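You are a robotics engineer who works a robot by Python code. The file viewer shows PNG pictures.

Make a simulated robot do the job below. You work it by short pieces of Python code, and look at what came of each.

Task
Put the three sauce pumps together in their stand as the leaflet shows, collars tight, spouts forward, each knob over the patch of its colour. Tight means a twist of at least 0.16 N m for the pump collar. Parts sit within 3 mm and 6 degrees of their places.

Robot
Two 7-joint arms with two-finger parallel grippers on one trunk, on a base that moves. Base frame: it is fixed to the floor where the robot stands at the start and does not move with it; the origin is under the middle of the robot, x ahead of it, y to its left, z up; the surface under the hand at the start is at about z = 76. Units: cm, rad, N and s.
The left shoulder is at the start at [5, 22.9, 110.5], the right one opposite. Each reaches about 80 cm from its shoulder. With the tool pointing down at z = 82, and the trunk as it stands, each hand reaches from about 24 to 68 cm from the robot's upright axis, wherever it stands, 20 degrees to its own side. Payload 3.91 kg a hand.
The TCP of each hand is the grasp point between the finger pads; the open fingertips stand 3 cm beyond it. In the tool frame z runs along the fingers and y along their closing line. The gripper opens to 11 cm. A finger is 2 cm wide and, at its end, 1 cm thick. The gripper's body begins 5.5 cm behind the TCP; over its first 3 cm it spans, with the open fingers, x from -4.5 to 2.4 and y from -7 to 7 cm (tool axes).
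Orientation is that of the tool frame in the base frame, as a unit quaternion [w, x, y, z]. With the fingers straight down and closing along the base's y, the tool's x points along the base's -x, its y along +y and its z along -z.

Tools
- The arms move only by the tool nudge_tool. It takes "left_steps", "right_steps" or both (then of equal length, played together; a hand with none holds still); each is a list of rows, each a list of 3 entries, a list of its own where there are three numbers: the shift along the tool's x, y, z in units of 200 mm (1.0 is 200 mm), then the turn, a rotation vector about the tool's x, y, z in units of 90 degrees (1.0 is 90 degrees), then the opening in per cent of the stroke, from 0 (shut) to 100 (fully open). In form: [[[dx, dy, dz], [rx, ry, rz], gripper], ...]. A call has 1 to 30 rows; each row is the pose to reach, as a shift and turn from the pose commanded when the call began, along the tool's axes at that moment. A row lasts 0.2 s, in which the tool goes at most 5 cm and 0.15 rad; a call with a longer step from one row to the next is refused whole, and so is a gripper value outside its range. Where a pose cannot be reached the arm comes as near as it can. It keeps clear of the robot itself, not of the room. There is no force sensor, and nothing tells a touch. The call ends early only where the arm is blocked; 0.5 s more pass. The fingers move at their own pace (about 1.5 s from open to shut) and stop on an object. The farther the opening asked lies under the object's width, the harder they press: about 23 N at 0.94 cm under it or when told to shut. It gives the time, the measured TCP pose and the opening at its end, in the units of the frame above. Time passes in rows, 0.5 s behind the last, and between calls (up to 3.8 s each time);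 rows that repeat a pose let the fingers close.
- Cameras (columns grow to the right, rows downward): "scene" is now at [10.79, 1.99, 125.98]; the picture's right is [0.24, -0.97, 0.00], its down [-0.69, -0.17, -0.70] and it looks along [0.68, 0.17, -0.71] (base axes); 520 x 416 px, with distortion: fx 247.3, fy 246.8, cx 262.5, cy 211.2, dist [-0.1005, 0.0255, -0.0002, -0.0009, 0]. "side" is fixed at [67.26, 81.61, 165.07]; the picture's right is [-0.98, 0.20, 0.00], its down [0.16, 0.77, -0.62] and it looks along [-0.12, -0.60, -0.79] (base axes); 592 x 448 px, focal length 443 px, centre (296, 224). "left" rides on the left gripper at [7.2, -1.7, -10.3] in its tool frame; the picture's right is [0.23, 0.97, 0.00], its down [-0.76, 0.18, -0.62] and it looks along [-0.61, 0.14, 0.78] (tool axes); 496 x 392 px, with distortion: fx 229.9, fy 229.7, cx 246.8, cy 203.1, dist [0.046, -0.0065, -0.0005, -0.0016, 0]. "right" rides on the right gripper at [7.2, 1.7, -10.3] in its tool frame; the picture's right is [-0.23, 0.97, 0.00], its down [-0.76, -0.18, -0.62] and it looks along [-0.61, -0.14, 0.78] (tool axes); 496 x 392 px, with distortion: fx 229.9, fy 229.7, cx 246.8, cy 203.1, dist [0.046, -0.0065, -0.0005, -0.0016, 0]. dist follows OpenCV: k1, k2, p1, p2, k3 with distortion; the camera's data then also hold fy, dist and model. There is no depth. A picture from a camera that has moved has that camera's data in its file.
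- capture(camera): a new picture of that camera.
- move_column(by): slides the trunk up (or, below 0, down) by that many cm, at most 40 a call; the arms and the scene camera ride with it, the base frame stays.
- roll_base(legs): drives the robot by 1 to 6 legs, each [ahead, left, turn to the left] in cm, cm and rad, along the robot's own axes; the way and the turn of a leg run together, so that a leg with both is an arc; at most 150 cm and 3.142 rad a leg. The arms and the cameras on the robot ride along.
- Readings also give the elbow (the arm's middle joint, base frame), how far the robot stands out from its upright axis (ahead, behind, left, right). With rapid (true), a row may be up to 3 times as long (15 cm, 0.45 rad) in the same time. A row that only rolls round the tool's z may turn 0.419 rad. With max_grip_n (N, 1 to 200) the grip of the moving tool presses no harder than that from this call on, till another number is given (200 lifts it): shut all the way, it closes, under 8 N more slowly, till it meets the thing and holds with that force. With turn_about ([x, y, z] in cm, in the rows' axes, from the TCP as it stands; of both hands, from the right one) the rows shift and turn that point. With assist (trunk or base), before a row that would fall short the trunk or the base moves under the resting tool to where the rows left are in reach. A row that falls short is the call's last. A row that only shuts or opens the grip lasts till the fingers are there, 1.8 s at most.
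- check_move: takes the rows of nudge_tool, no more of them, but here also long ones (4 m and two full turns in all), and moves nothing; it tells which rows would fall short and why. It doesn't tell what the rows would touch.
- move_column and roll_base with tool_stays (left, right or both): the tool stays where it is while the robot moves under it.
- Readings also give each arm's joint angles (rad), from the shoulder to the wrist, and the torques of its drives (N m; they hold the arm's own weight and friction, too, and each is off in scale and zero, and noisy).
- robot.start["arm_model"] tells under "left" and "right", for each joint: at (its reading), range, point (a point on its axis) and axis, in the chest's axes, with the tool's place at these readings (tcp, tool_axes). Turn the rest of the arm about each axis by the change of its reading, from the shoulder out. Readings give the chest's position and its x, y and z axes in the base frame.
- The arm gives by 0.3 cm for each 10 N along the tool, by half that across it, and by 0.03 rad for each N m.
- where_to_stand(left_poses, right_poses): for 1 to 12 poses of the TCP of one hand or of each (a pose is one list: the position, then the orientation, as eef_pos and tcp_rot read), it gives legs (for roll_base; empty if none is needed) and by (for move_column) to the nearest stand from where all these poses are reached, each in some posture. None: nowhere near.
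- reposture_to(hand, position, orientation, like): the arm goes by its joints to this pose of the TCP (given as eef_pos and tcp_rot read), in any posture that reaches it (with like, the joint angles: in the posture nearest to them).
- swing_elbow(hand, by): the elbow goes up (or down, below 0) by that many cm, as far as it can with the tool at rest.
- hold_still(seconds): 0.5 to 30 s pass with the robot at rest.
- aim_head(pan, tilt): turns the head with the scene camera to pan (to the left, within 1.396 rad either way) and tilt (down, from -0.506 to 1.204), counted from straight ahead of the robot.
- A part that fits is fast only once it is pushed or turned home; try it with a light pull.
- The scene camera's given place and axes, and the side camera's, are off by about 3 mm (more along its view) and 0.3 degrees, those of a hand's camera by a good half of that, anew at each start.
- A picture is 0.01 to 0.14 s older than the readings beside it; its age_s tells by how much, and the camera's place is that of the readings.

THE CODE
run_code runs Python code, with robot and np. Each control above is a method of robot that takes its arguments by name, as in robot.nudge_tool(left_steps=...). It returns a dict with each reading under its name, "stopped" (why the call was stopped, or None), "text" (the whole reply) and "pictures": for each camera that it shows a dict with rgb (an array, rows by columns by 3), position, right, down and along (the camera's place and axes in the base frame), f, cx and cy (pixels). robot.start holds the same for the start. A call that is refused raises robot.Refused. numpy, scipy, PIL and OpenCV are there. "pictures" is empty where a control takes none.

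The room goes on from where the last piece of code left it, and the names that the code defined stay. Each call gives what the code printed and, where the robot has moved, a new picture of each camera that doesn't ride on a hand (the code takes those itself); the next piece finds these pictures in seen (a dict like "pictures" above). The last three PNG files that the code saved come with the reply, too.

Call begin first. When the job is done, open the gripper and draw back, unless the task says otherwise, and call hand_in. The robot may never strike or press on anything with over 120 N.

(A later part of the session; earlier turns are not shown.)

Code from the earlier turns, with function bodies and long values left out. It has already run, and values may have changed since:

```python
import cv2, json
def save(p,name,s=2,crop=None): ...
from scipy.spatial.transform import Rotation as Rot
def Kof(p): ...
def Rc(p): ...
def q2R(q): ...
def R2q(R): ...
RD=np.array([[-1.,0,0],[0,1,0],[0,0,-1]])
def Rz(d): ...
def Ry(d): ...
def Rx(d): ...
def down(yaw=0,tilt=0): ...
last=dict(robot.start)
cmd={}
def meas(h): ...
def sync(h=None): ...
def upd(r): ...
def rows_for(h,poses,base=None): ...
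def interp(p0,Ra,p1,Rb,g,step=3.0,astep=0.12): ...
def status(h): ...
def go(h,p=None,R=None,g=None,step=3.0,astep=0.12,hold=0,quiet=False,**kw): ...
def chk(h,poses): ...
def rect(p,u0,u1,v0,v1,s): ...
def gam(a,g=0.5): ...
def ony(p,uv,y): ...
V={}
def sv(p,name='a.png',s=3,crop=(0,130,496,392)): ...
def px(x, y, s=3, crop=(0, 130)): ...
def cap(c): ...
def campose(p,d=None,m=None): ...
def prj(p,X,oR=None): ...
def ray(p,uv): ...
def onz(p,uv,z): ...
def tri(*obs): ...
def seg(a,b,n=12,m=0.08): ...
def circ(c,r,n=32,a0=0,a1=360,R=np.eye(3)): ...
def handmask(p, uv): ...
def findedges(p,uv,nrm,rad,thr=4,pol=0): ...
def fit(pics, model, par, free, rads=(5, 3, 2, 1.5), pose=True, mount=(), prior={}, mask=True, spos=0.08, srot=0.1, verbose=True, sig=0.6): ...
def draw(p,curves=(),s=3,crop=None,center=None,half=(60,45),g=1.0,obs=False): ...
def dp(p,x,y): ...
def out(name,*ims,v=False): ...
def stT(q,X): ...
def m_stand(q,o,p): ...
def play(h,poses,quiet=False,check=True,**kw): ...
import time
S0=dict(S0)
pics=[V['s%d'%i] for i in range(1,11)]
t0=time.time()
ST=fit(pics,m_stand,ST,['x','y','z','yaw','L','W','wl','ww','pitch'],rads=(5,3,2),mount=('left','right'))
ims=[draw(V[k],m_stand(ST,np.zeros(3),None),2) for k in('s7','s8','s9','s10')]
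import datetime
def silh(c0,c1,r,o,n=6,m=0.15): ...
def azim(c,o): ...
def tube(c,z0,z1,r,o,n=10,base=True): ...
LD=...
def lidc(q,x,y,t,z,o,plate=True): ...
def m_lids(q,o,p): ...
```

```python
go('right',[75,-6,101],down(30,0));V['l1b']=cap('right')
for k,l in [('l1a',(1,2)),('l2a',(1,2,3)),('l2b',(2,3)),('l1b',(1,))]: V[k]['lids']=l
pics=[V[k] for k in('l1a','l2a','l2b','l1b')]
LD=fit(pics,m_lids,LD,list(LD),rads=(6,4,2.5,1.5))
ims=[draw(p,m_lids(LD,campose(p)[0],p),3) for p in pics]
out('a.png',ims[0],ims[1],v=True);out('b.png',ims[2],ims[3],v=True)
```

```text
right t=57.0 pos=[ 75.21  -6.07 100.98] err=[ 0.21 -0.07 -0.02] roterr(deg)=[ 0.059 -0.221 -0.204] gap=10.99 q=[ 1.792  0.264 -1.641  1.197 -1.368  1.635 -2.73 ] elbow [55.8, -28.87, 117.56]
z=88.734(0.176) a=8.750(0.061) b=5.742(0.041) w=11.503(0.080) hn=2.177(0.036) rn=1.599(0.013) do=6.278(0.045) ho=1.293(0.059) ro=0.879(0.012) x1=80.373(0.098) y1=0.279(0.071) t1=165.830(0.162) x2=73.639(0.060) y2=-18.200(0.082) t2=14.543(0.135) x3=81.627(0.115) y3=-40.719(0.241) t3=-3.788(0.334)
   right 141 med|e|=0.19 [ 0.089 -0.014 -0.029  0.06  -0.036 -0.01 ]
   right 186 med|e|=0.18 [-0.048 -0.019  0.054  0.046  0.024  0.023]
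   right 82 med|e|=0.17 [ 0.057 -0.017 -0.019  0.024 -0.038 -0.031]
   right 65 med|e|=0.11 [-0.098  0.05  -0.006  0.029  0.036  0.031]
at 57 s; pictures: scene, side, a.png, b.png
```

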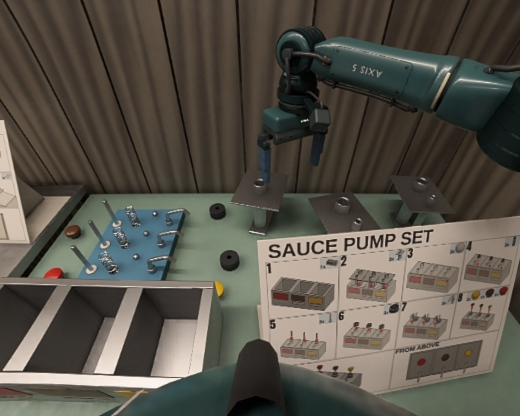

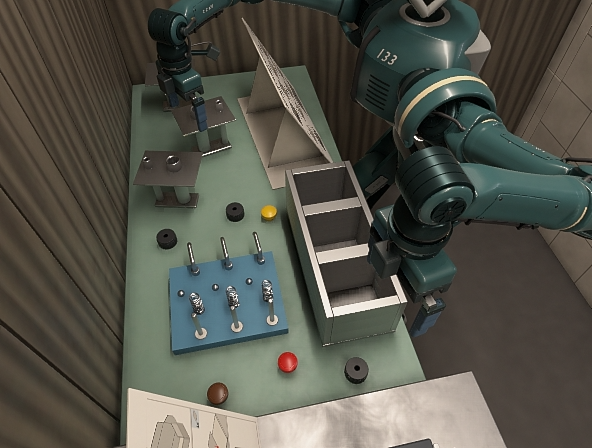

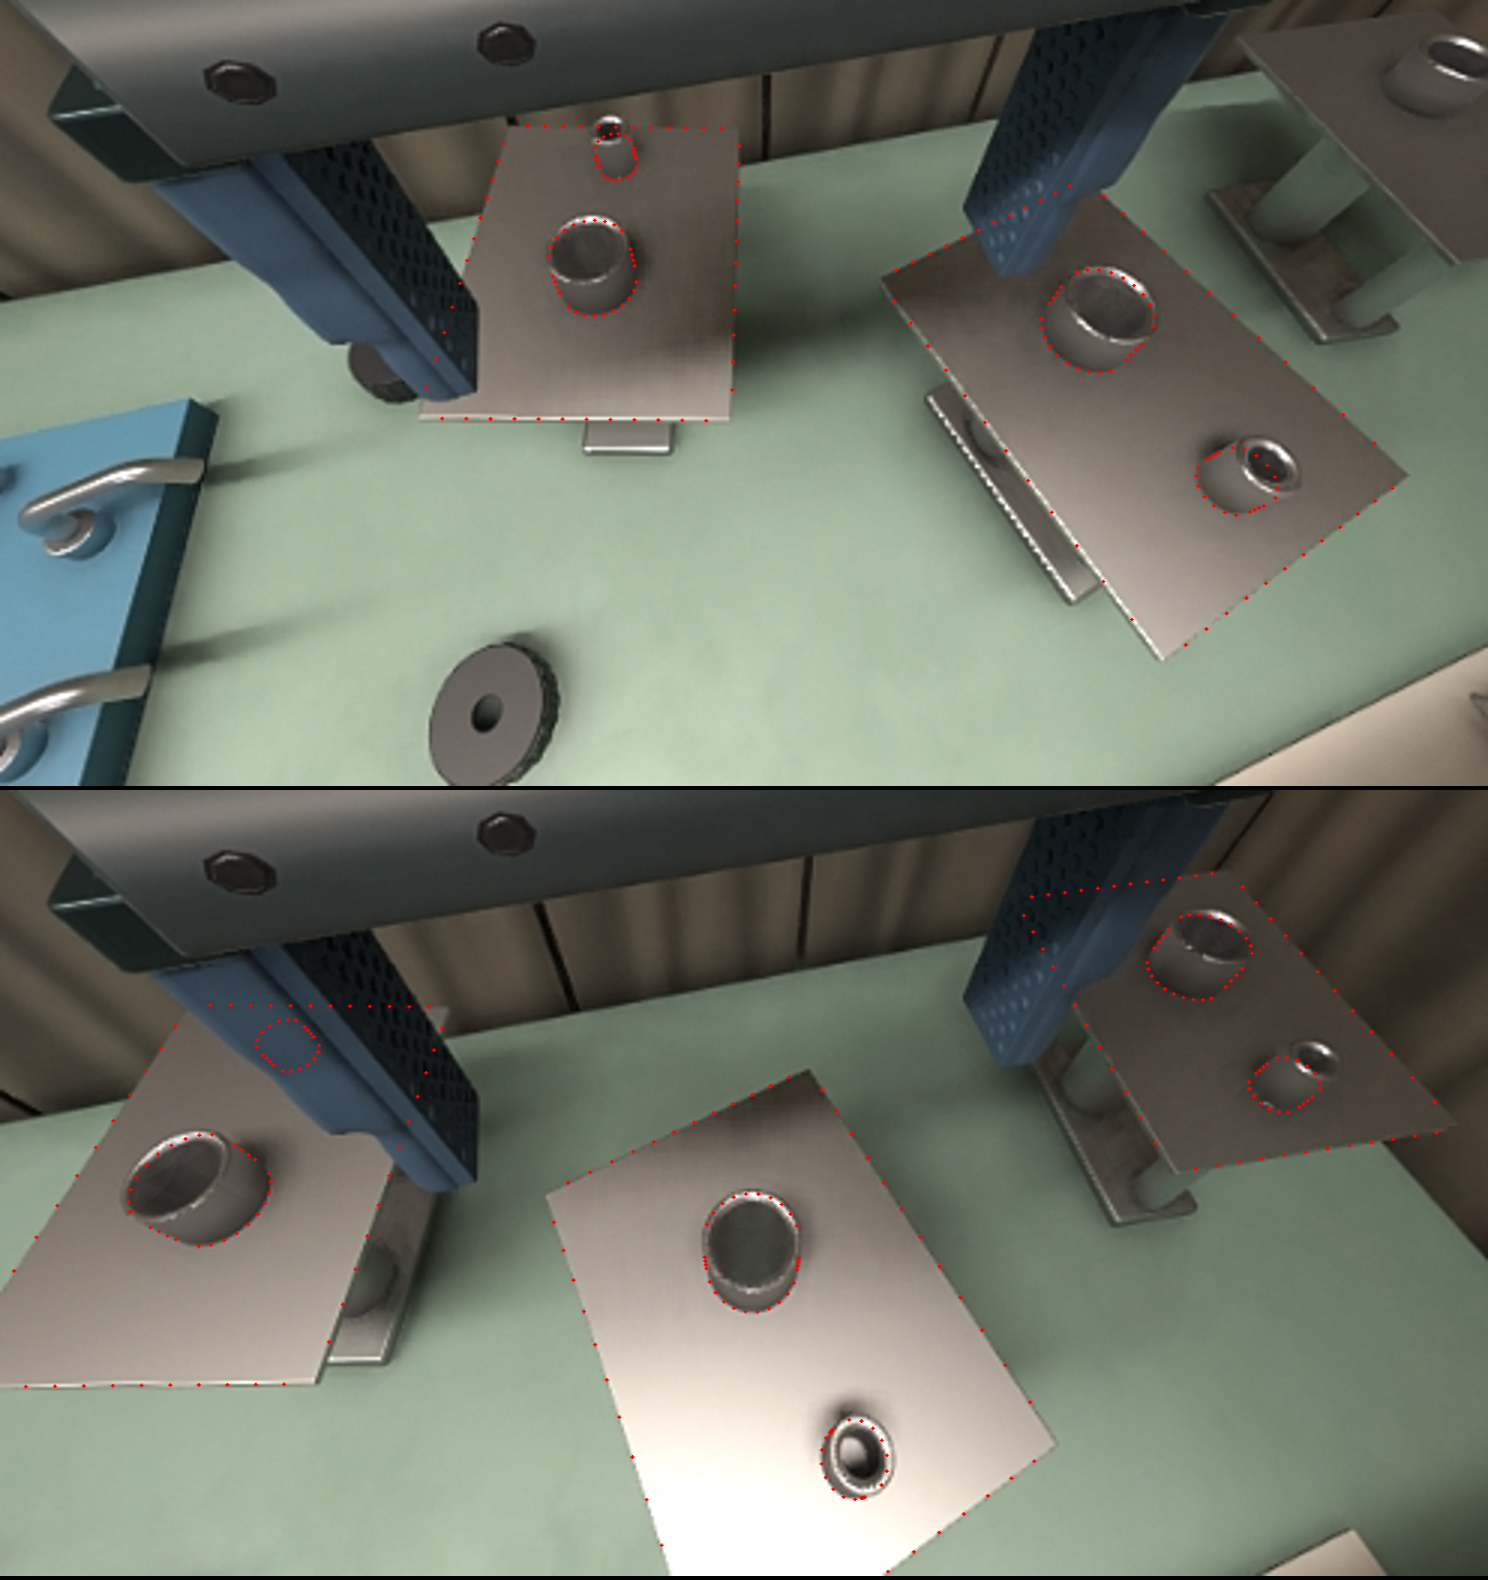

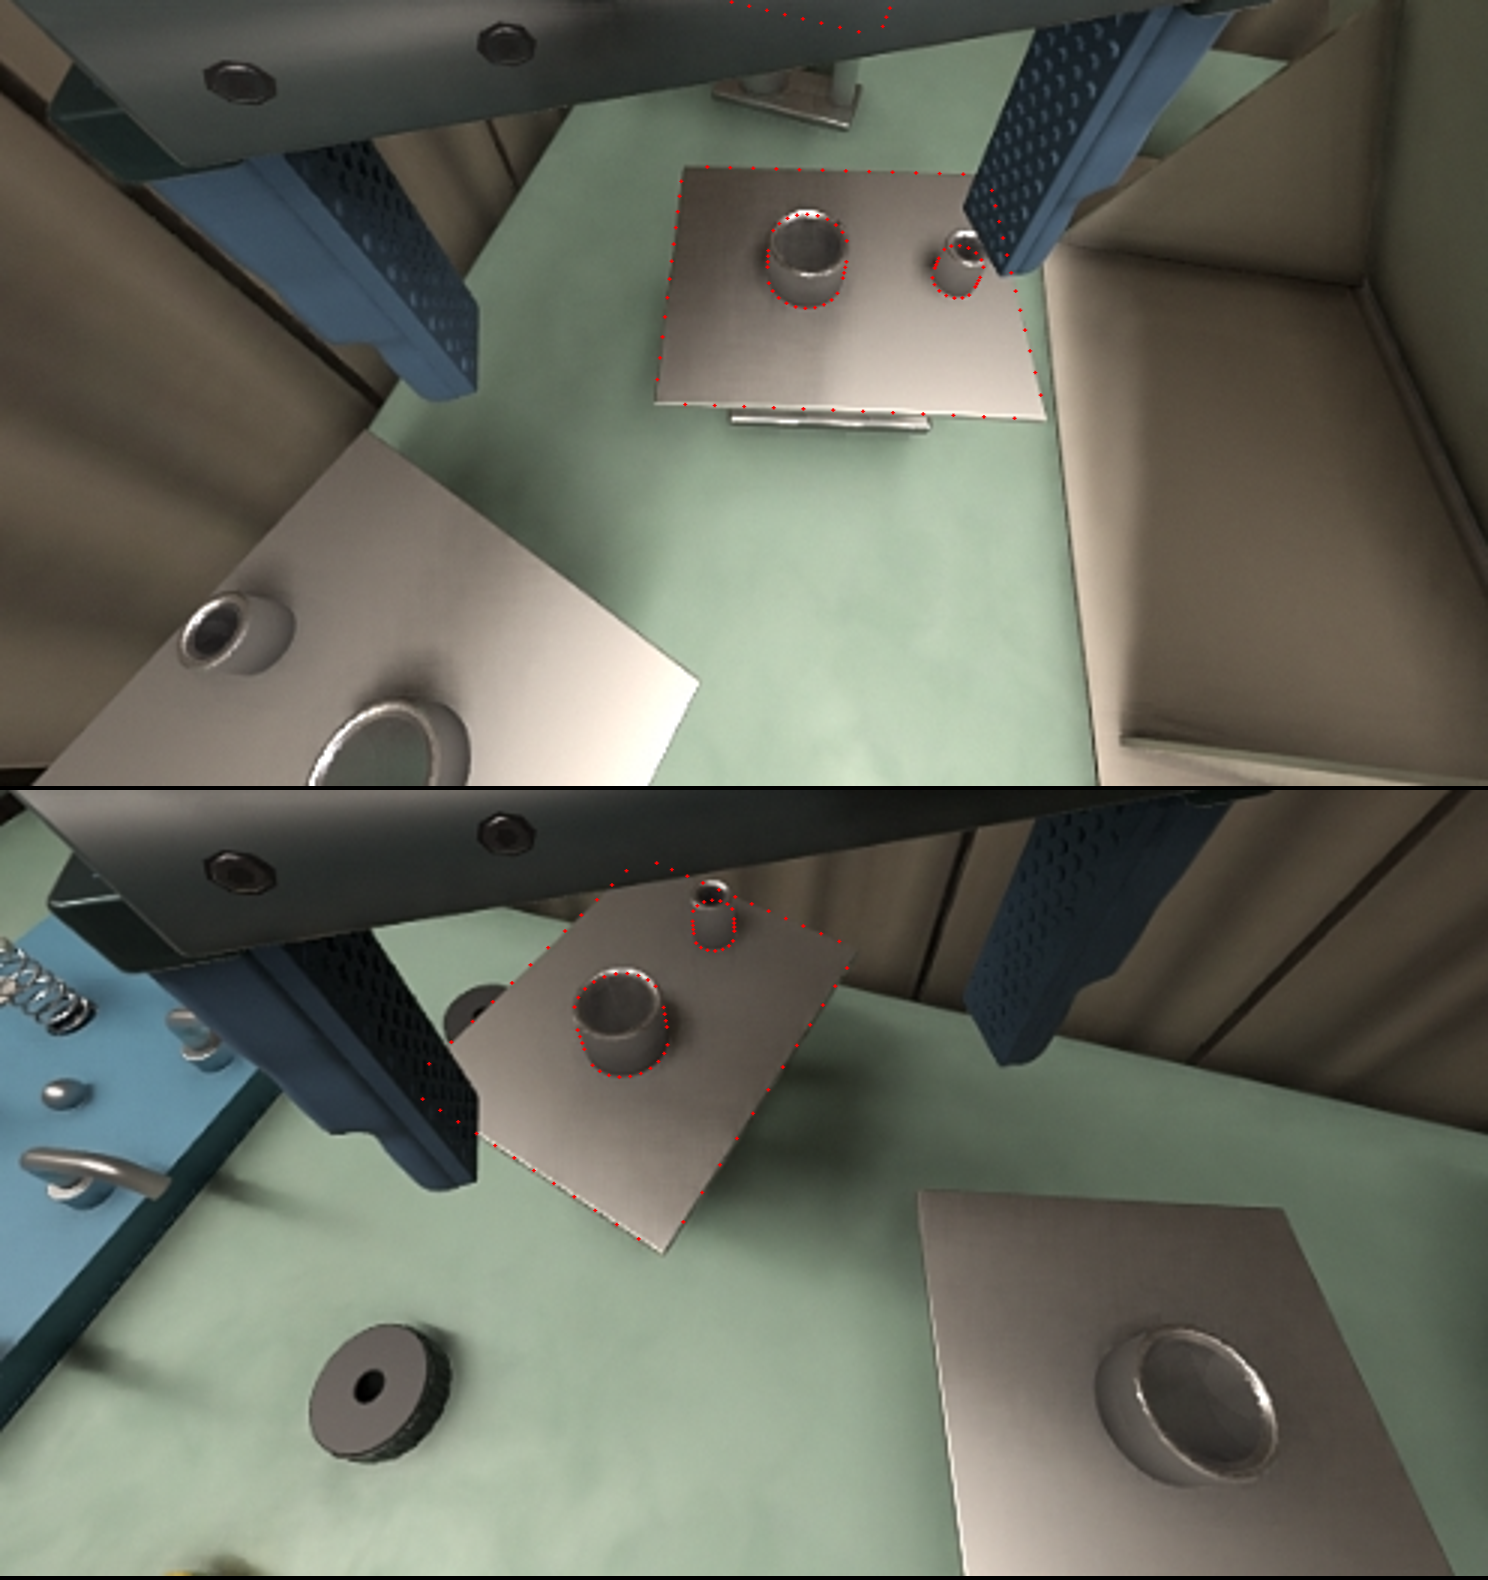

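```python
LD.update(hn=2.4,ho=2.45,rn=1.57,ro=0.86,w=11.45)
go('right',[73.64,-18.2,101],down(14.5,0),g=55)
go('right',[73.64,-18.2,96],down(14.5,0),g=55,step=1.5,hold=2)
p=cap('right');p['lids']=(2,)
q=fit([p],m_lids,LD,['x2','y2','t2'],rads=(3,2),pose=False)
out('a.png',draw(p,m_lids(q,campose(p)[0],p),3))
```

```text
right t=58.5 pos=[ 73.67 -18.21 101.1 ] err=[ 0.03 -0.01  0.1 ] roterr(deg)=[ 0.242 -0.085  0.205] gap=6.08 q=[ 1.84   0.602 -1.688  1.422 -1.356  1.635 -2.583] elbow [51.66, -38.66, 117.57]
right t=59.7 pos=[ 73.77 -18.28  96.01] err=[ 0.13 -0.08  0.01] roterr(deg)=[ 0.014 -0.114 -0.25 ] gap=6.08 q=[ 1.754  0.618 -1.716  1.461 -1.417  1.548 -2.559] elbow [51.87, -39.05, 115.12]
x2=73.664(0.009) y2=-18.336(0.015) t2=14.247(0.179)
   right 74 med|e|=0.31 [0. 0. 0. 0. 0. 0.]
at 60 s; pictures: scene, side, a.png
```

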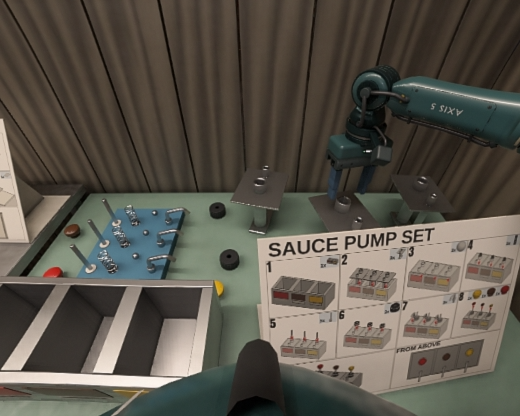

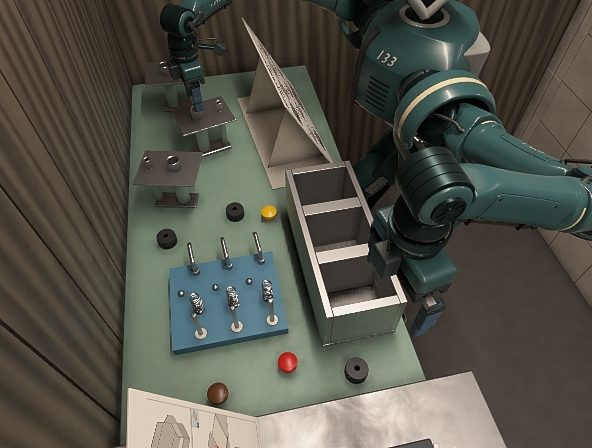

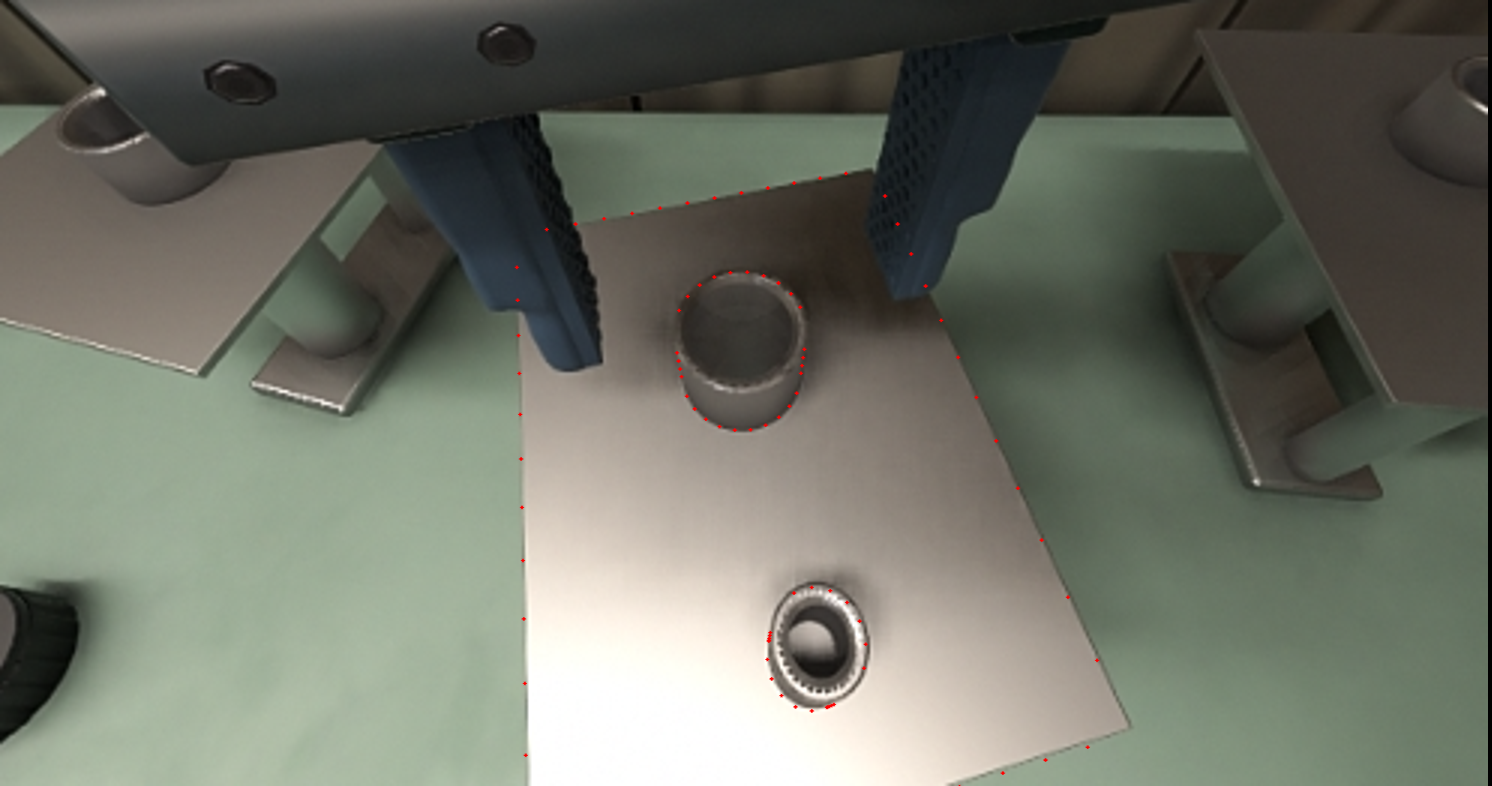

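```python
V['l2c']=p
pics=[V[k] for k in('l1a','l2a','l2b','l1b','l2c')]
LD=fit(pics,m_lids,LD,list(LD),rads=(2.5,1.5))
print(V['l2c']['meas'][0]+V['l2c']['d'][:3]-V['l2c']['cmd'][0])
go('right',[73.58,-18.18,92.0],None,step=1.0,hold=1)
V['l2d']=cap('right')
go('right',g=0)
go('right',hold=2)
V['l2e']=cap('right')
go('right',[73.58,-18.18,93.5],step=0.5,hold=2)
V['l2f']=cap('right')
out('a.png',*[draw(V[k],lidc(LD,LD['x2'],LD['y2'],LD['t2'],LD['z']+dz,campose(V[k])[0]),2,crop=(80,130,416,392)) for k,dz in(('l2e',0),('l2f',1.5))])
```

```text
z=88.557(0.123) a=8.786(0.045) b=5.789(0.031) w=11.562(0.059) hn=2.430(0.036) rn=1.605(0.011) do=6.327(0.034) ho=2.329(0.056) ro=0.876(0.009) x1=80.476(0.078) y1=0.316(0.065) t1=165.836(0.160) x2=73.682(0.050) y2=-18.285(0.055) t2=14.487(0.109) x3=81.732(0.091) y3=-40.961(0.170) t3=-3.889(0.346)
   right 143 med|e|=0.17 [ 0.087  0.007 -0.065  0.064 -0.052 -0.021]
   right 188 med|e|=0.19 [-0.026 -0.085  0.06   0.023  0.049  0.033]
   right 81 med|e|=0.20 [ 0.088 -0.004 -0.043  0.031 -0.055 -0.029]
   right 63 med|e|=0.14 [-0.087  0.035 -0.01   0.016  0.037  0.023]
   right 77 med|e|=0.21 [-0.061  0.047  0.058  0.032  0.061  0.018]
[ 0.069 -0.033  0.068]
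right t=61.1 pos=[ 73.77 -18.2   91.97] err=[ 0.19 -0.02 -0.03] roterr(deg)=[ 0.114  0.014 -0.25 ] gap=6.08 q=[ 1.688  0.62  -1.737  1.471 -1.464  1.48  -2.552] elbow [52.18, -39.39, 113.46]
right t=61.8 pos=[ 73.76 -18.18  92.  ] err=[0.18 0.   0.  ] roterr(deg)=[ 0.128 -0.099 -0.25 ] gap=3.23 q=[ 1.688  0.62  -1.737  1.471 -1.464  1.48  -2.55 ] elbow [52.18, -39.39, 113.46]
right t=62.5 pos=[ 73.76 -18.18  92.  ] err=[0.18 0.   0.  ] roterr(deg)=[ 0.128 -0.099 -0.25 ] gap=3.23 q=[ 1.688  0.62  -1.737  1.471 -1.464  1.48  -2.55 ] elbow [52.18, -39.39, 113.46]
right t=63.6 pos=[ 73.72 -18.13  93.51] err=[0.14 0.05 0.01] roterr(deg)=[ 0.143 -0.213 -0.25 ] gap=3.23 q=[ 1.71   0.621 -1.723  1.475 -1.45   1.508 -2.55 ] elbow [52.07, -39.34, 114.12]
at 64 s; pictures: scene, side, a.png
```

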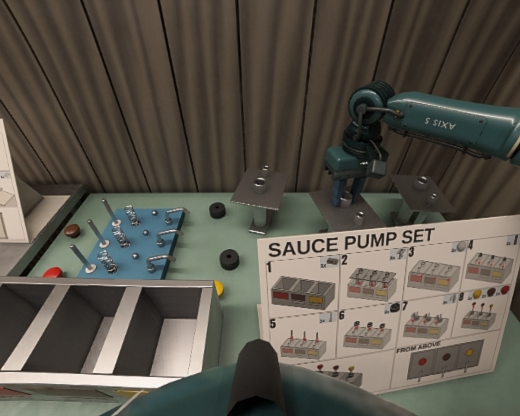

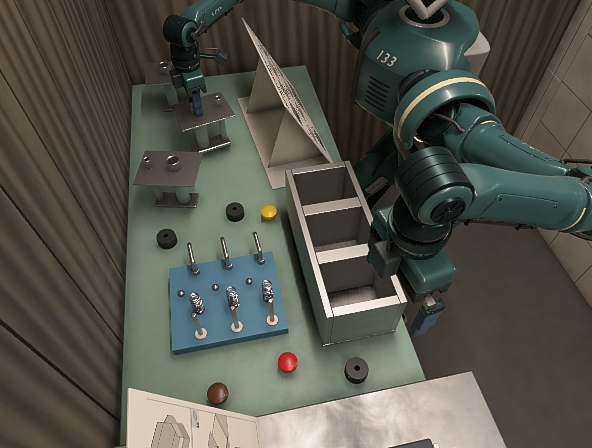

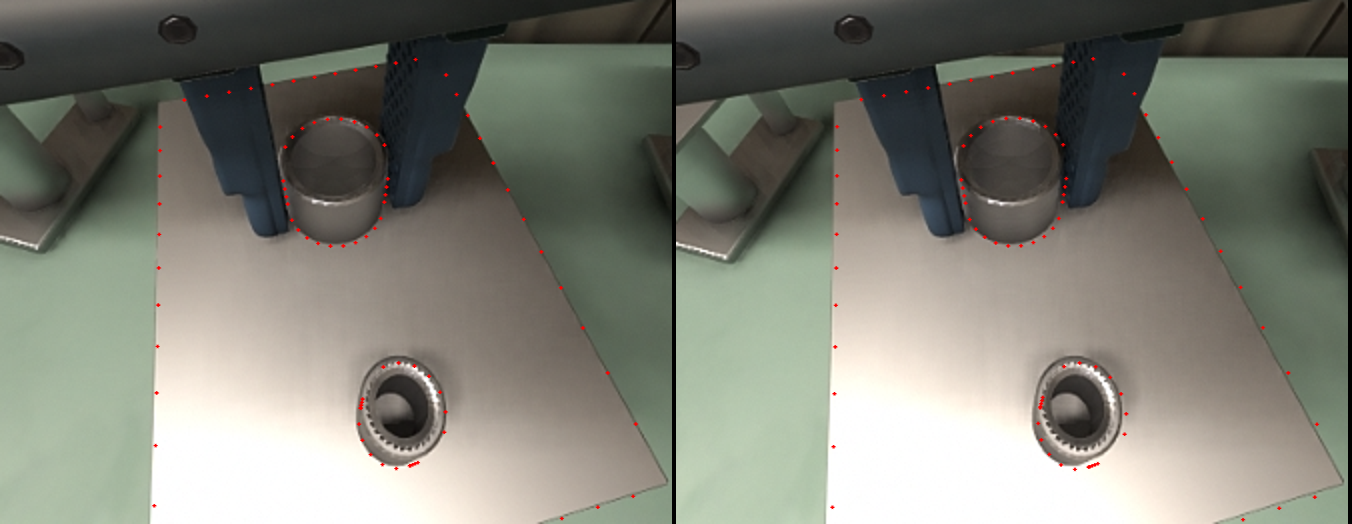

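```python
go('right',[73.58,-18.18,111],step=1.5)
go('right',[70,4,122],down(0,20),step=2,astep=0.06)
r=robot.aim_head(pan=0.1,tilt=0.2);upd(r)
c=cap('scene')
out('a.png',draw(c,[],7,center=[70,4,114],half=(70,70),g=0.6))
```

```text
right t=66.5 pos=[ 73.74 -18.2  110.9 ] err=[ 0.16 -0.02 -0.1 ] roterr(deg)=[ 0.143 -0.213 -0.25 ] gap=3.23 q=[ 1.981  0.534 -1.621  1.269 -1.274  1.822 -2.625] elbow [51.3, -37.07, 121.72]
right t=69.6 pos=[ 70.22   4.03 121.95] err=[ 0.22  0.03 -0.05] roterr(deg)=[ 0.133  0.19  -0.093] gap=3.23 q=[ 2.208  0.01  -1.541  1.068 -1.328  1.733 -2.056] elbow [50.82, -21.41, 129.77]
at 71 s; pictures: scene, side, a.png
```

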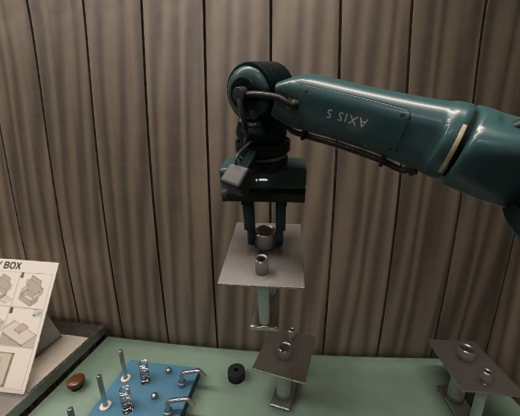

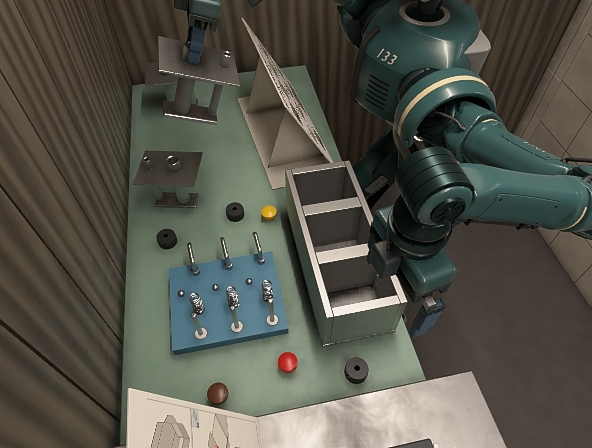

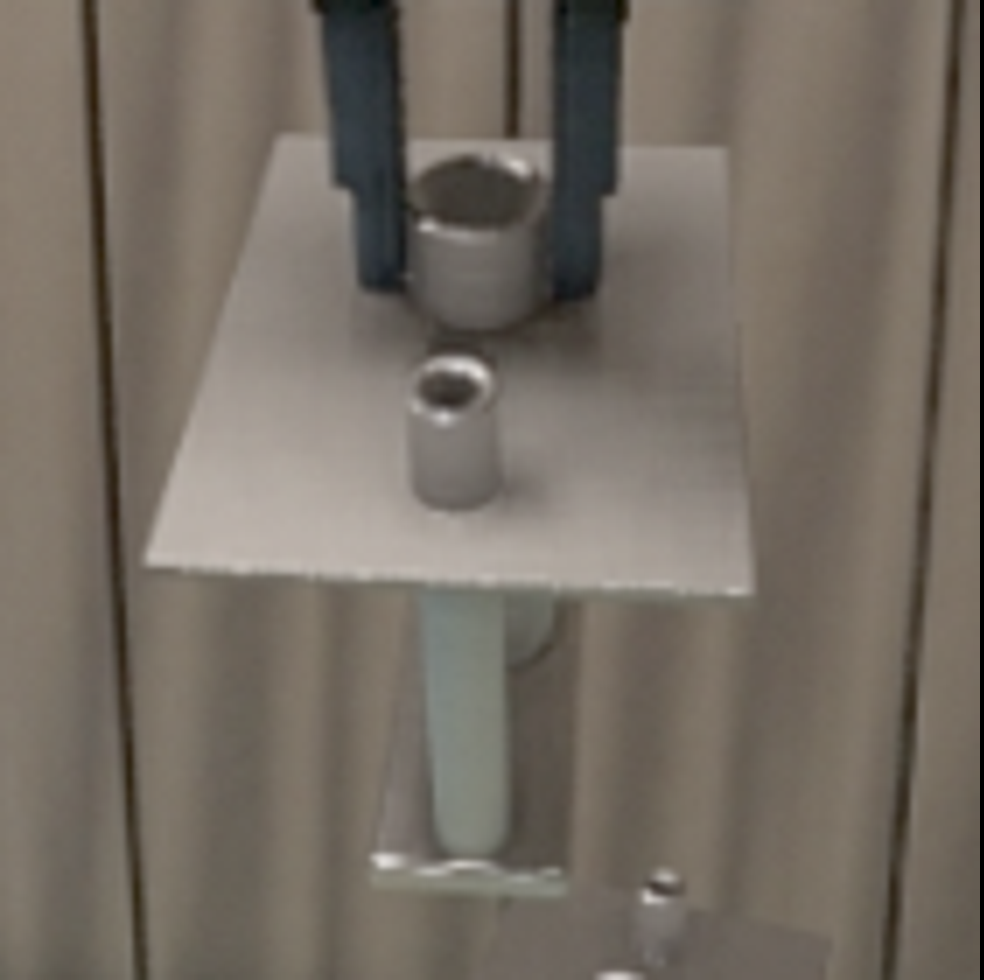

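```python
go('right',[68,0,112],down(0,0),step=2,astep=0.06)
r=robot.aim_head(pan=0.3,tilt=0.85);upd(r)
def roll(legs,**kw):
    old={h:(meas(h),cmd[h]) for h in cmd}
    r=robot.roll_base(legs=legs,**kw);upd(r);sync()
    print('base',last['robot x, y, heading'],'stopped',r['stopped'],'stands out',last['stands out'])
    return r
roll([[-2,27,0]])
print(status('right'));print(status('left'))
chk('right',[([48.1,40.1,110],down(0,0)),([48.1,40.1,93.6],down(0,0))])
```

```text
right t=72.6 pos=[ 68.06   0.08 112.07] err=[0.06 0.08 0.07] roterr(deg)=[-0.115 -0.115 -0.   ] gap=3.23 q=[ 2.016  0.154 -1.571  1.241 -1.173  1.773 -2.011] elbow [53.87, -25.48, 124.02]
base [18.58, 26.79, 0.003] stopped None stands out [51.6, 29.5, 62.1, 31.7]
right t=77.0 pos=[ 65.87  26.97 112.  ] err=[0. 0. 0.] roterr(deg)=[0. 0. 0.] gap=3.23 q=[ 2.016  0.154 -1.571  1.243 -1.173  1.773 -2.009]
left t=77.0 pos=[ 45.85  82.02 113.73] err=[0. 0. 0.] roterr(deg)=[0. 0. 0.] gap=10.98 q=[ 0.681  1.941 -0.274  1.632 -1.229  1.972 -3.011]
every row is in reach
at 77 s; pictures: scene, side
```

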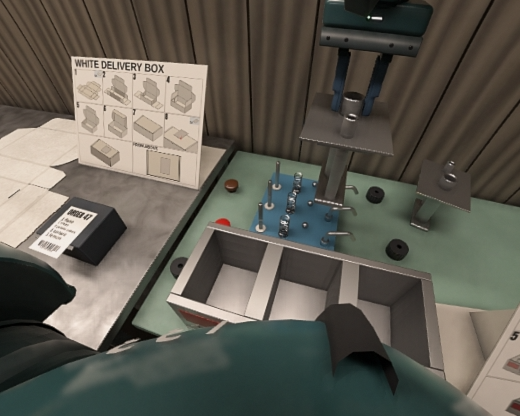

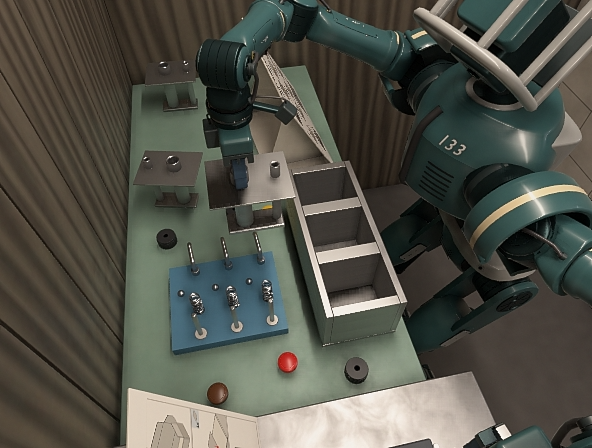

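```python
NOM={}
for c in('left','right'):
    ps=[p for p in V.values() if p.get('cam')==c and 'meas' in p]
    NOM[c]=(np.mean([p['meas'][1].T@(p['position']-p['meas'][0]) for p in ps],0),Rot.from_matrix([p['meas'][1].T@Rc(p) for p in ps]).mean().as_matrix())
    print(c,NOM[c])
def toolpose(p):
    o,R=campose(p,m=np.zeros(6));t,Q=NOM[p['cam']];Rt=R@Q.T
    return o-Rt@t,Rt
def inhand(p):
    # the same picture in a frame where the tool points down at the origin
    t,Q=NOM[p['cam']];q={k:v for k,v in p.items() if k not in('d','_obs')}
    R=RD@Q;q['position']=RD@t;q['right'],q['down'],q['along']=R.T
    return q
V['l2d']['lids']=(2,)
pics=[V[k] for k in('l1a','l2a','l2b','l1b','l2c','l2d')]
LD=fit(pics,m_lids,LD,list(LD),rads=(3,2,1.5),prior={'rn':(1.61,0.01)})
def m_lid6(q,o,p):
    R=Rot.from_rotvec(np.radians([q['rx'],q['ry'],q['rz']])).as_matrix();t=np.array([q['x'],q['y'],q['z']])
    return [c@R.T+t for c in lidc(LD,0,0,0,0,R.T@(o-t))]
go('right',[48.1,40.1,110],down(0.5,0),step=2)
p=cap('right');h=inhand(p)
HL=fit([h],m_lid6,dict(x=0,y=0,z=-3.4,rx=0,ry=0,rz=0),['x','y','z','rx','ry','rz'],rads=(4,2,1.5),pose=False)
out('a.png',draw(h,m_lid6(HL,campose(h)[0],h),3))
```

```text
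left (array([  7.17 ,  -1.765, -10.334]), array([[ 0.227, -0.762, -0.606],
       [ 0.974,  0.177,  0.142],
       [-0.   , -0.623,  0.782]]))
right (array([  7.332,   1.634, -10.307]), array([[-0.226, -0.762, -0.607],
       [ 0.974, -0.178, -0.14 ],
       [-0.001, -0.623,  0.782]]))
z=88.569(0.087) a=8.783(0.034) b=5.789(0.024) w=11.550(0.045) hn=2.485(0.027) rn=1.606(0.007) do=6.316(0.025) ho=2.096(0.048) ro=0.888(0.007) x1=80.480(0.062) y1=0.322(0.056) t1=165.853(0.157) x2=73.685(0.042) y2=-18.274(0.041) t2=14.504(0.092) x3=81.713(0.075) y3=-41.067(0.127) t3=-2.771(0.354)
   right 140 med|e|=0.14 [ 0.098  0.005 -0.055  0.07  -0.034 -0.005]
   right 187 med|e|=0.15 [-0.027 -0.056  0.073 -0.039  0.026  0.017]
   right 80 med|e|=0.16 [ 0.097 -0.003 -0.035  0.037 -0.052 -0.024]
   right 61 med|e|=0.15 [-0.077  0.044 -0.031  0.02   0.036  0.022]
   right 77 med|e|=0.19 [-0.06   0.06   0.068  0.033  0.043  0.013]
   right 62 med|e|=0.16 [-0.031 -0.05  -0.02  -0.014  0.01   0.011]
right t=80.0 pos=[ 48.26  40.22 109.93] err=[ 0.16  0.12 -0.07] roterr(deg)=[ 0.114  0.115 -0.156] gap=3.23 q=[ 2.094 -0.134 -1.466  1.517 -1.052  1.62  -1.456] elbow [50.11, 10.39, 126.31]
x=0.043(0.007) y=-0.046(0.015) z=-3.428(0.029) rx=0.150(0.276) ry=0.012(0.319) rz=0.091(0.133)
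   right 51 med|e|=0.20 [0. 0. 0. 0. 0. 0.]
at 80 s; pictures: scene, side, a.png
```

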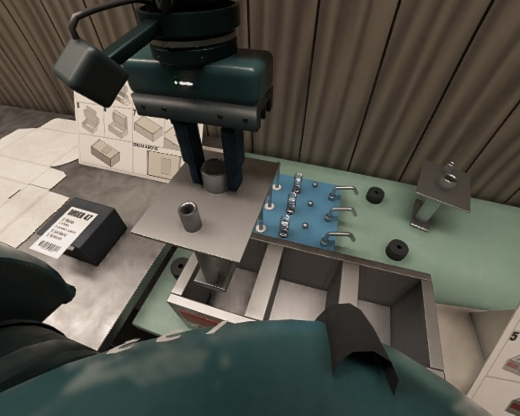

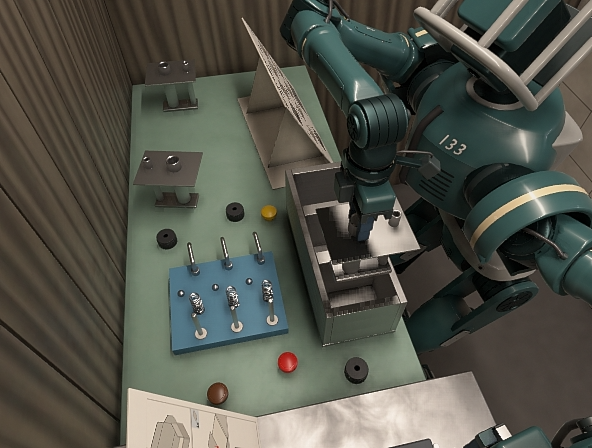

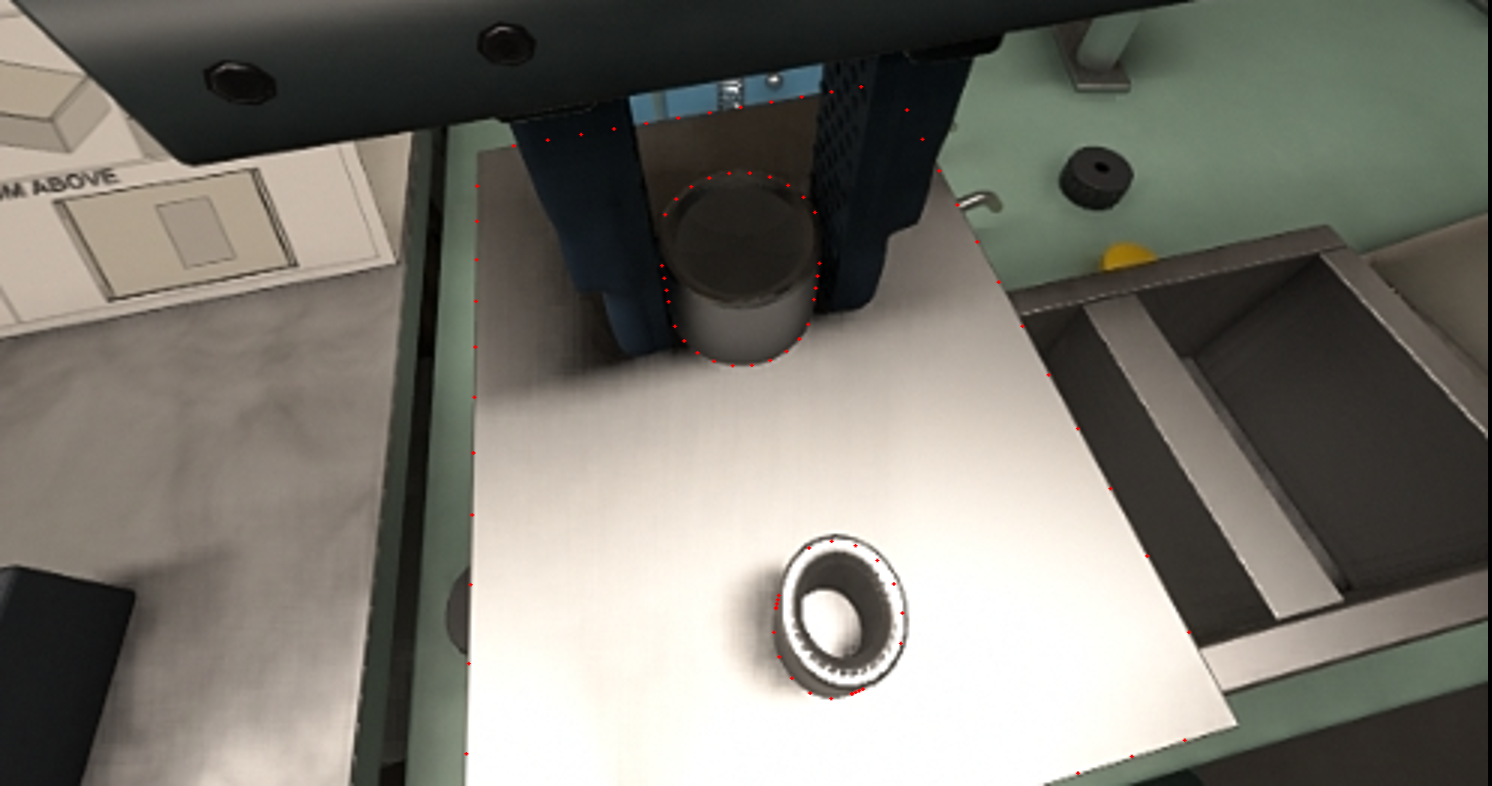

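```python
def addmask(p,X,dil=5):
    handmask(p,np.zeros((1,2)))
    m=np.zeros((392,496),np.uint8);u=prj(p,np.array(X))
    cv2.fillConvexPoly(m,cv2.convexHull(np.clip(u,-3000,3000).astype(np.int32)),1)
    p['mask']=p['mask']|cv2.dilate(m,np.ones((dil,dil),np.uint8))
def boxpts(x0,x1,y0,y1,z0,z1,n=5): return np.array([[x,y,z] for x in np.linspace(x0,x1,n) for y in np.linspace(y0,y1,n) for z in(z0,z1)])
def PN(i): return stT(ST,[1.5,i*12.78,0])
def held2world(p,X):
    t,R=toolpose(p);return np.array(X)@RD@R.T+t
def lidpose(p,HL):
    t,R=toolpose(p);Rl=R@RD.T@Rot.from_rotvec(np.radians([HL['rx'],HL['ry'],HL['rz']])).as_matrix()
    return held2world(p,[HL['x'],HL['y'],HL['z']]),Rl
def platepts(c,R): return boxpts(-LD['a'],LD['b'],-LD['w']/2,LD['w']/2,-0.3,0)@R.T+c
placed=[]
def lidcheck(i,HL):
    p=cap('right');c,R=lidpose(p,HL);addmask(p,platepts(c,R),9)
    for j in placed: addmask(p,platepts(PN(j)+[0,0,0.2],Rz(ST['yaw'])),7)
    fit([p],m_stand,ST,[],rads=(3,2,1.5))
    c,R=lidpose(p,HL);e=c-PN(i);w=np.degrees(Rot.from_matrix(R@Rz(-ST['yaw'])).as_rotvec())
    print('lid - target',e,'rot',w,' tool true-cmd',toolpose(p)[0]-cmd['right'][0])
    return p,e,w
print(PN(1))
go('right',[*(PN(1)[:2]-[0.15,0.03]),95.6],down(0.5,0),step=1.5,hold=1)
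p,e,w=lidcheck(1,HL)
out('a.png',draw(p,m_stand(ST,np.zeros(3),None),3,obs=True))
```

```text
[48.009 40.079 89.988]
right t=82.4 pos=[48.01 40.12 95.47] err=[ 0.151  0.071 -0.13 ] roterr(deg)=[ 0.114  0.115 -0.156] gap=3.23 q=[ 1.901 -0.155 -1.703  1.689 -1.262  1.354 -1.358] elbow [52.65, 10.89, 120.39]

   right 68 med|e|=0.55 [0.085 0.028 0.019 0.009 0.018 0.007]
lid - target [ 0.168 -0.085  2.144] rot [ 0.309  0.168 -0.043]  tool true-cmd [ 0.284 -0.019 -0.04 ]
at 82 s; pictures: scene, side, a.png
```

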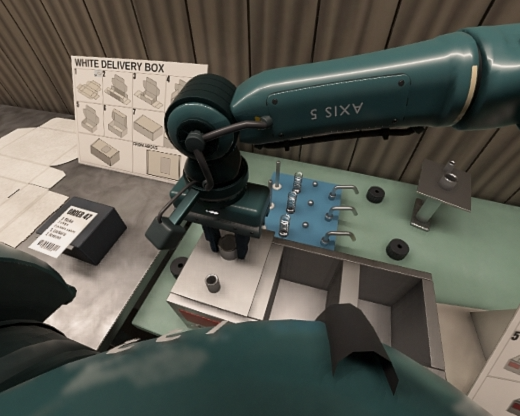

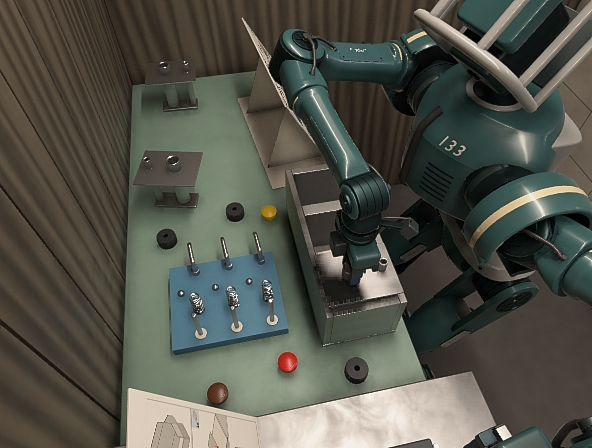

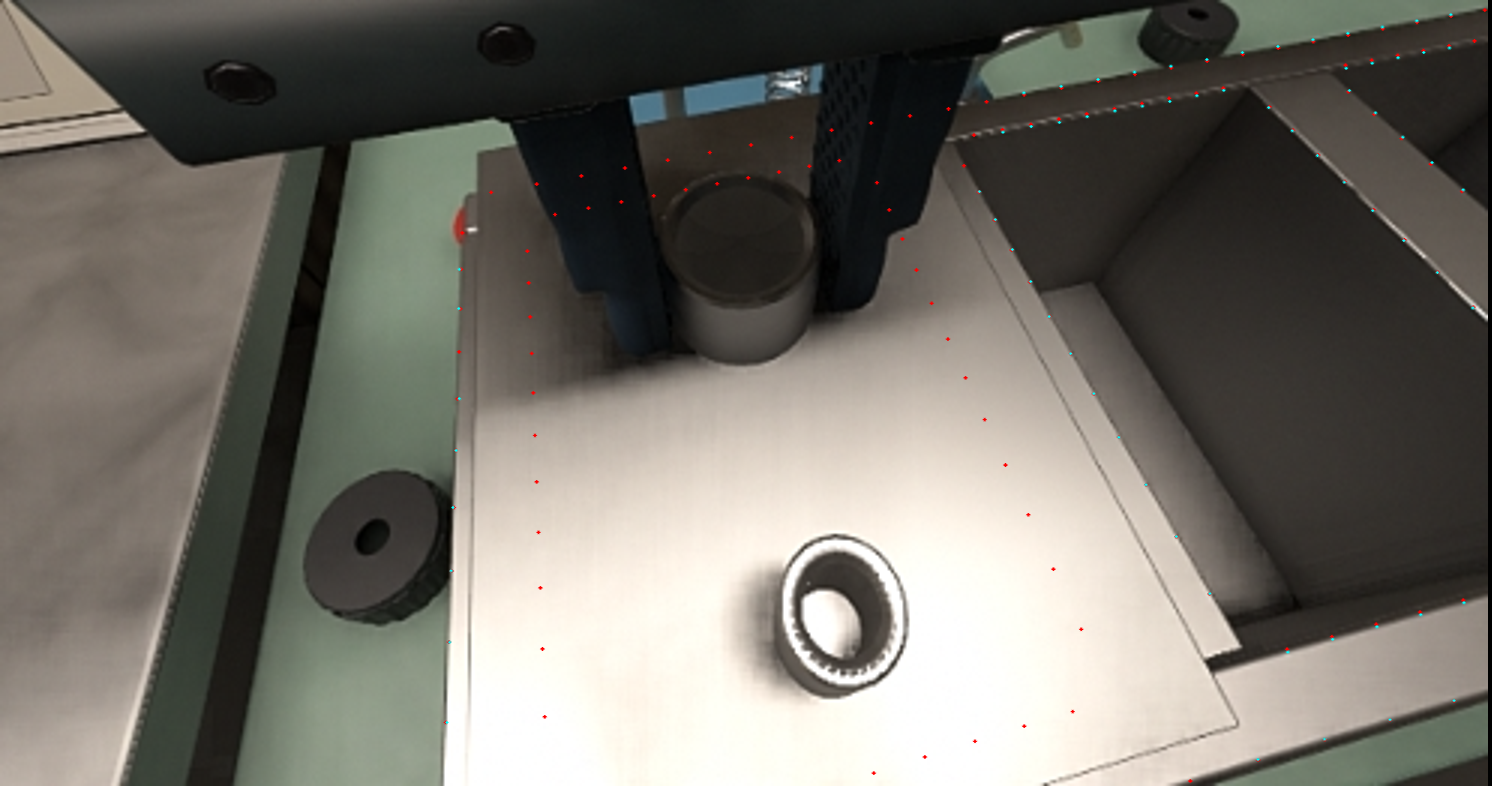

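```python
c0=cmd['right'][0]+[-0.1,0.04,0]
go('right',[c0[0],c0[1],94.6],step=0.5,hold=1)
for z in(94.2,93.9,93.6,93.3):
    go('right',[c0[0],c0[1],z],step=0.2,hold=1)
    print('   torques',last['right_joint torques'])
    p,e,w=lidcheck(1,HL)
h=inhand(p);H2=fit([h],m_lid6,HL,['x','y','z','rx','ry','rz'],rads=(2,1.5),pose=False)
out('a.png',draw(p,m_stand(ST,np.zeros(3),None),3,obs=True))
```

```text
right t=83.5 pos=[47.89 40.11 94.45] err=[ 0.131  0.021 -0.15 ] roterr(deg)=[ 0.114  0.115 -0.156] gap=3.23 q=[ 1.887 -0.161 -1.721  1.696 -1.278  1.339 -1.347] elbow [52.91, 10.95, 119.94]
right t=84.2 pos=[47.95 40.13 94.22] err=[0.191 0.041 0.02 ] roterr(deg)=[ 0.229  0.116 -0.042] gap=3.23 q=[ 1.88  -0.162 -1.728  1.7   -1.286  1.332 -1.346] elbow [52.89, 11.0, 119.45]
   torques [11.38, 2.29, 7.26, -1.63, 0.12, 0.03, -0.04]

   right 50 med|e|=0.18 [ 0.074 -0.037 -0.035 -0.01  -0.005  0.053]
lid - target [ 0.026 -0.051  0.828] rot [0.2   0.037 0.092]  tool true-cmd [ 0.235 -0.018  0.043]
right t=84.9 pos=[47.95 40.18 93.89] err=[ 0.191  0.091 -0.01 ] roterr(deg)=[ 0.114  0.115 -0.156] gap=3.23 q=[ 1.88  -0.168 -1.745  1.698 -1.286  1.314 -1.346] elbow [52.99, 11.02, 119.8]
   torques [11.88, 2.39, 7.83, -1.77, 0.16, -0.01, -0.07]

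   right 42 med|e|=0.17 [ 0.054 -0.073 -0.031 -0.012  0.005  0.004]
lid - target [-0.095 -0.073  0.472] rot [ 0.182  0.197 -0.125]  tool true-cmd [ 0.123 -0.04  -0.013]
right t=85.7 pos=[48.   40.12 93.85] err=[0.241 0.031 0.25 ] roterr(deg)=[-0.001  0.229 -0.042] gap=3.23 q=[ 1.876 -0.168 -1.747  1.696 -1.286  1.314 -1.347] elbow [52.6, 11.23, 119.72]
   torques [10.22, 1.41, 5.88, -1.88, 0.05, -0.1, -0.1]

   right 43 med|e|=0.20 [-0.002 -0.084  0.072 -0.023  0.018 -0.031]
lid - target [-0.19  -0.069  0.35 ] rot [0.069 0.348 0.   ]  tool true-cmd [ 0.037 -0.029  0.166]
right t=86.4 pos=[48.   40.12 93.85] err=[0.241 0.031 0.55 ] roterr(deg)=[-0.001  0.229 -0.042] gap=3.23 q=[ 1.876 -0.169 -1.747  1.695 -1.286  1.314 -1.349] elbow [52.6, 11.23, 119.72]
   torques [8.92, 0.89, 4.06, -0.83, -0.06, -0.31, 0.0]

   right 42 med|e|=0.20 [-0.002 -0.085  0.071 -0.02   0.019 -0.034]
lid - target [-0.19  -0.069  0.35 ] rot [ 0.072  0.349 -0.003]  tool true-cmd [ 0.037 -0.029  0.465]
x=0.043(0.000) y=-0.046(0.000) z=-3.428(0.000) rx=0.150(0.000) ry=0.012(0.000) rz=0.091(0.000)
   right 0  [0. 0. 0. 0. 0. 0.]
at 86 s; pictures: scene, side, a.png
```

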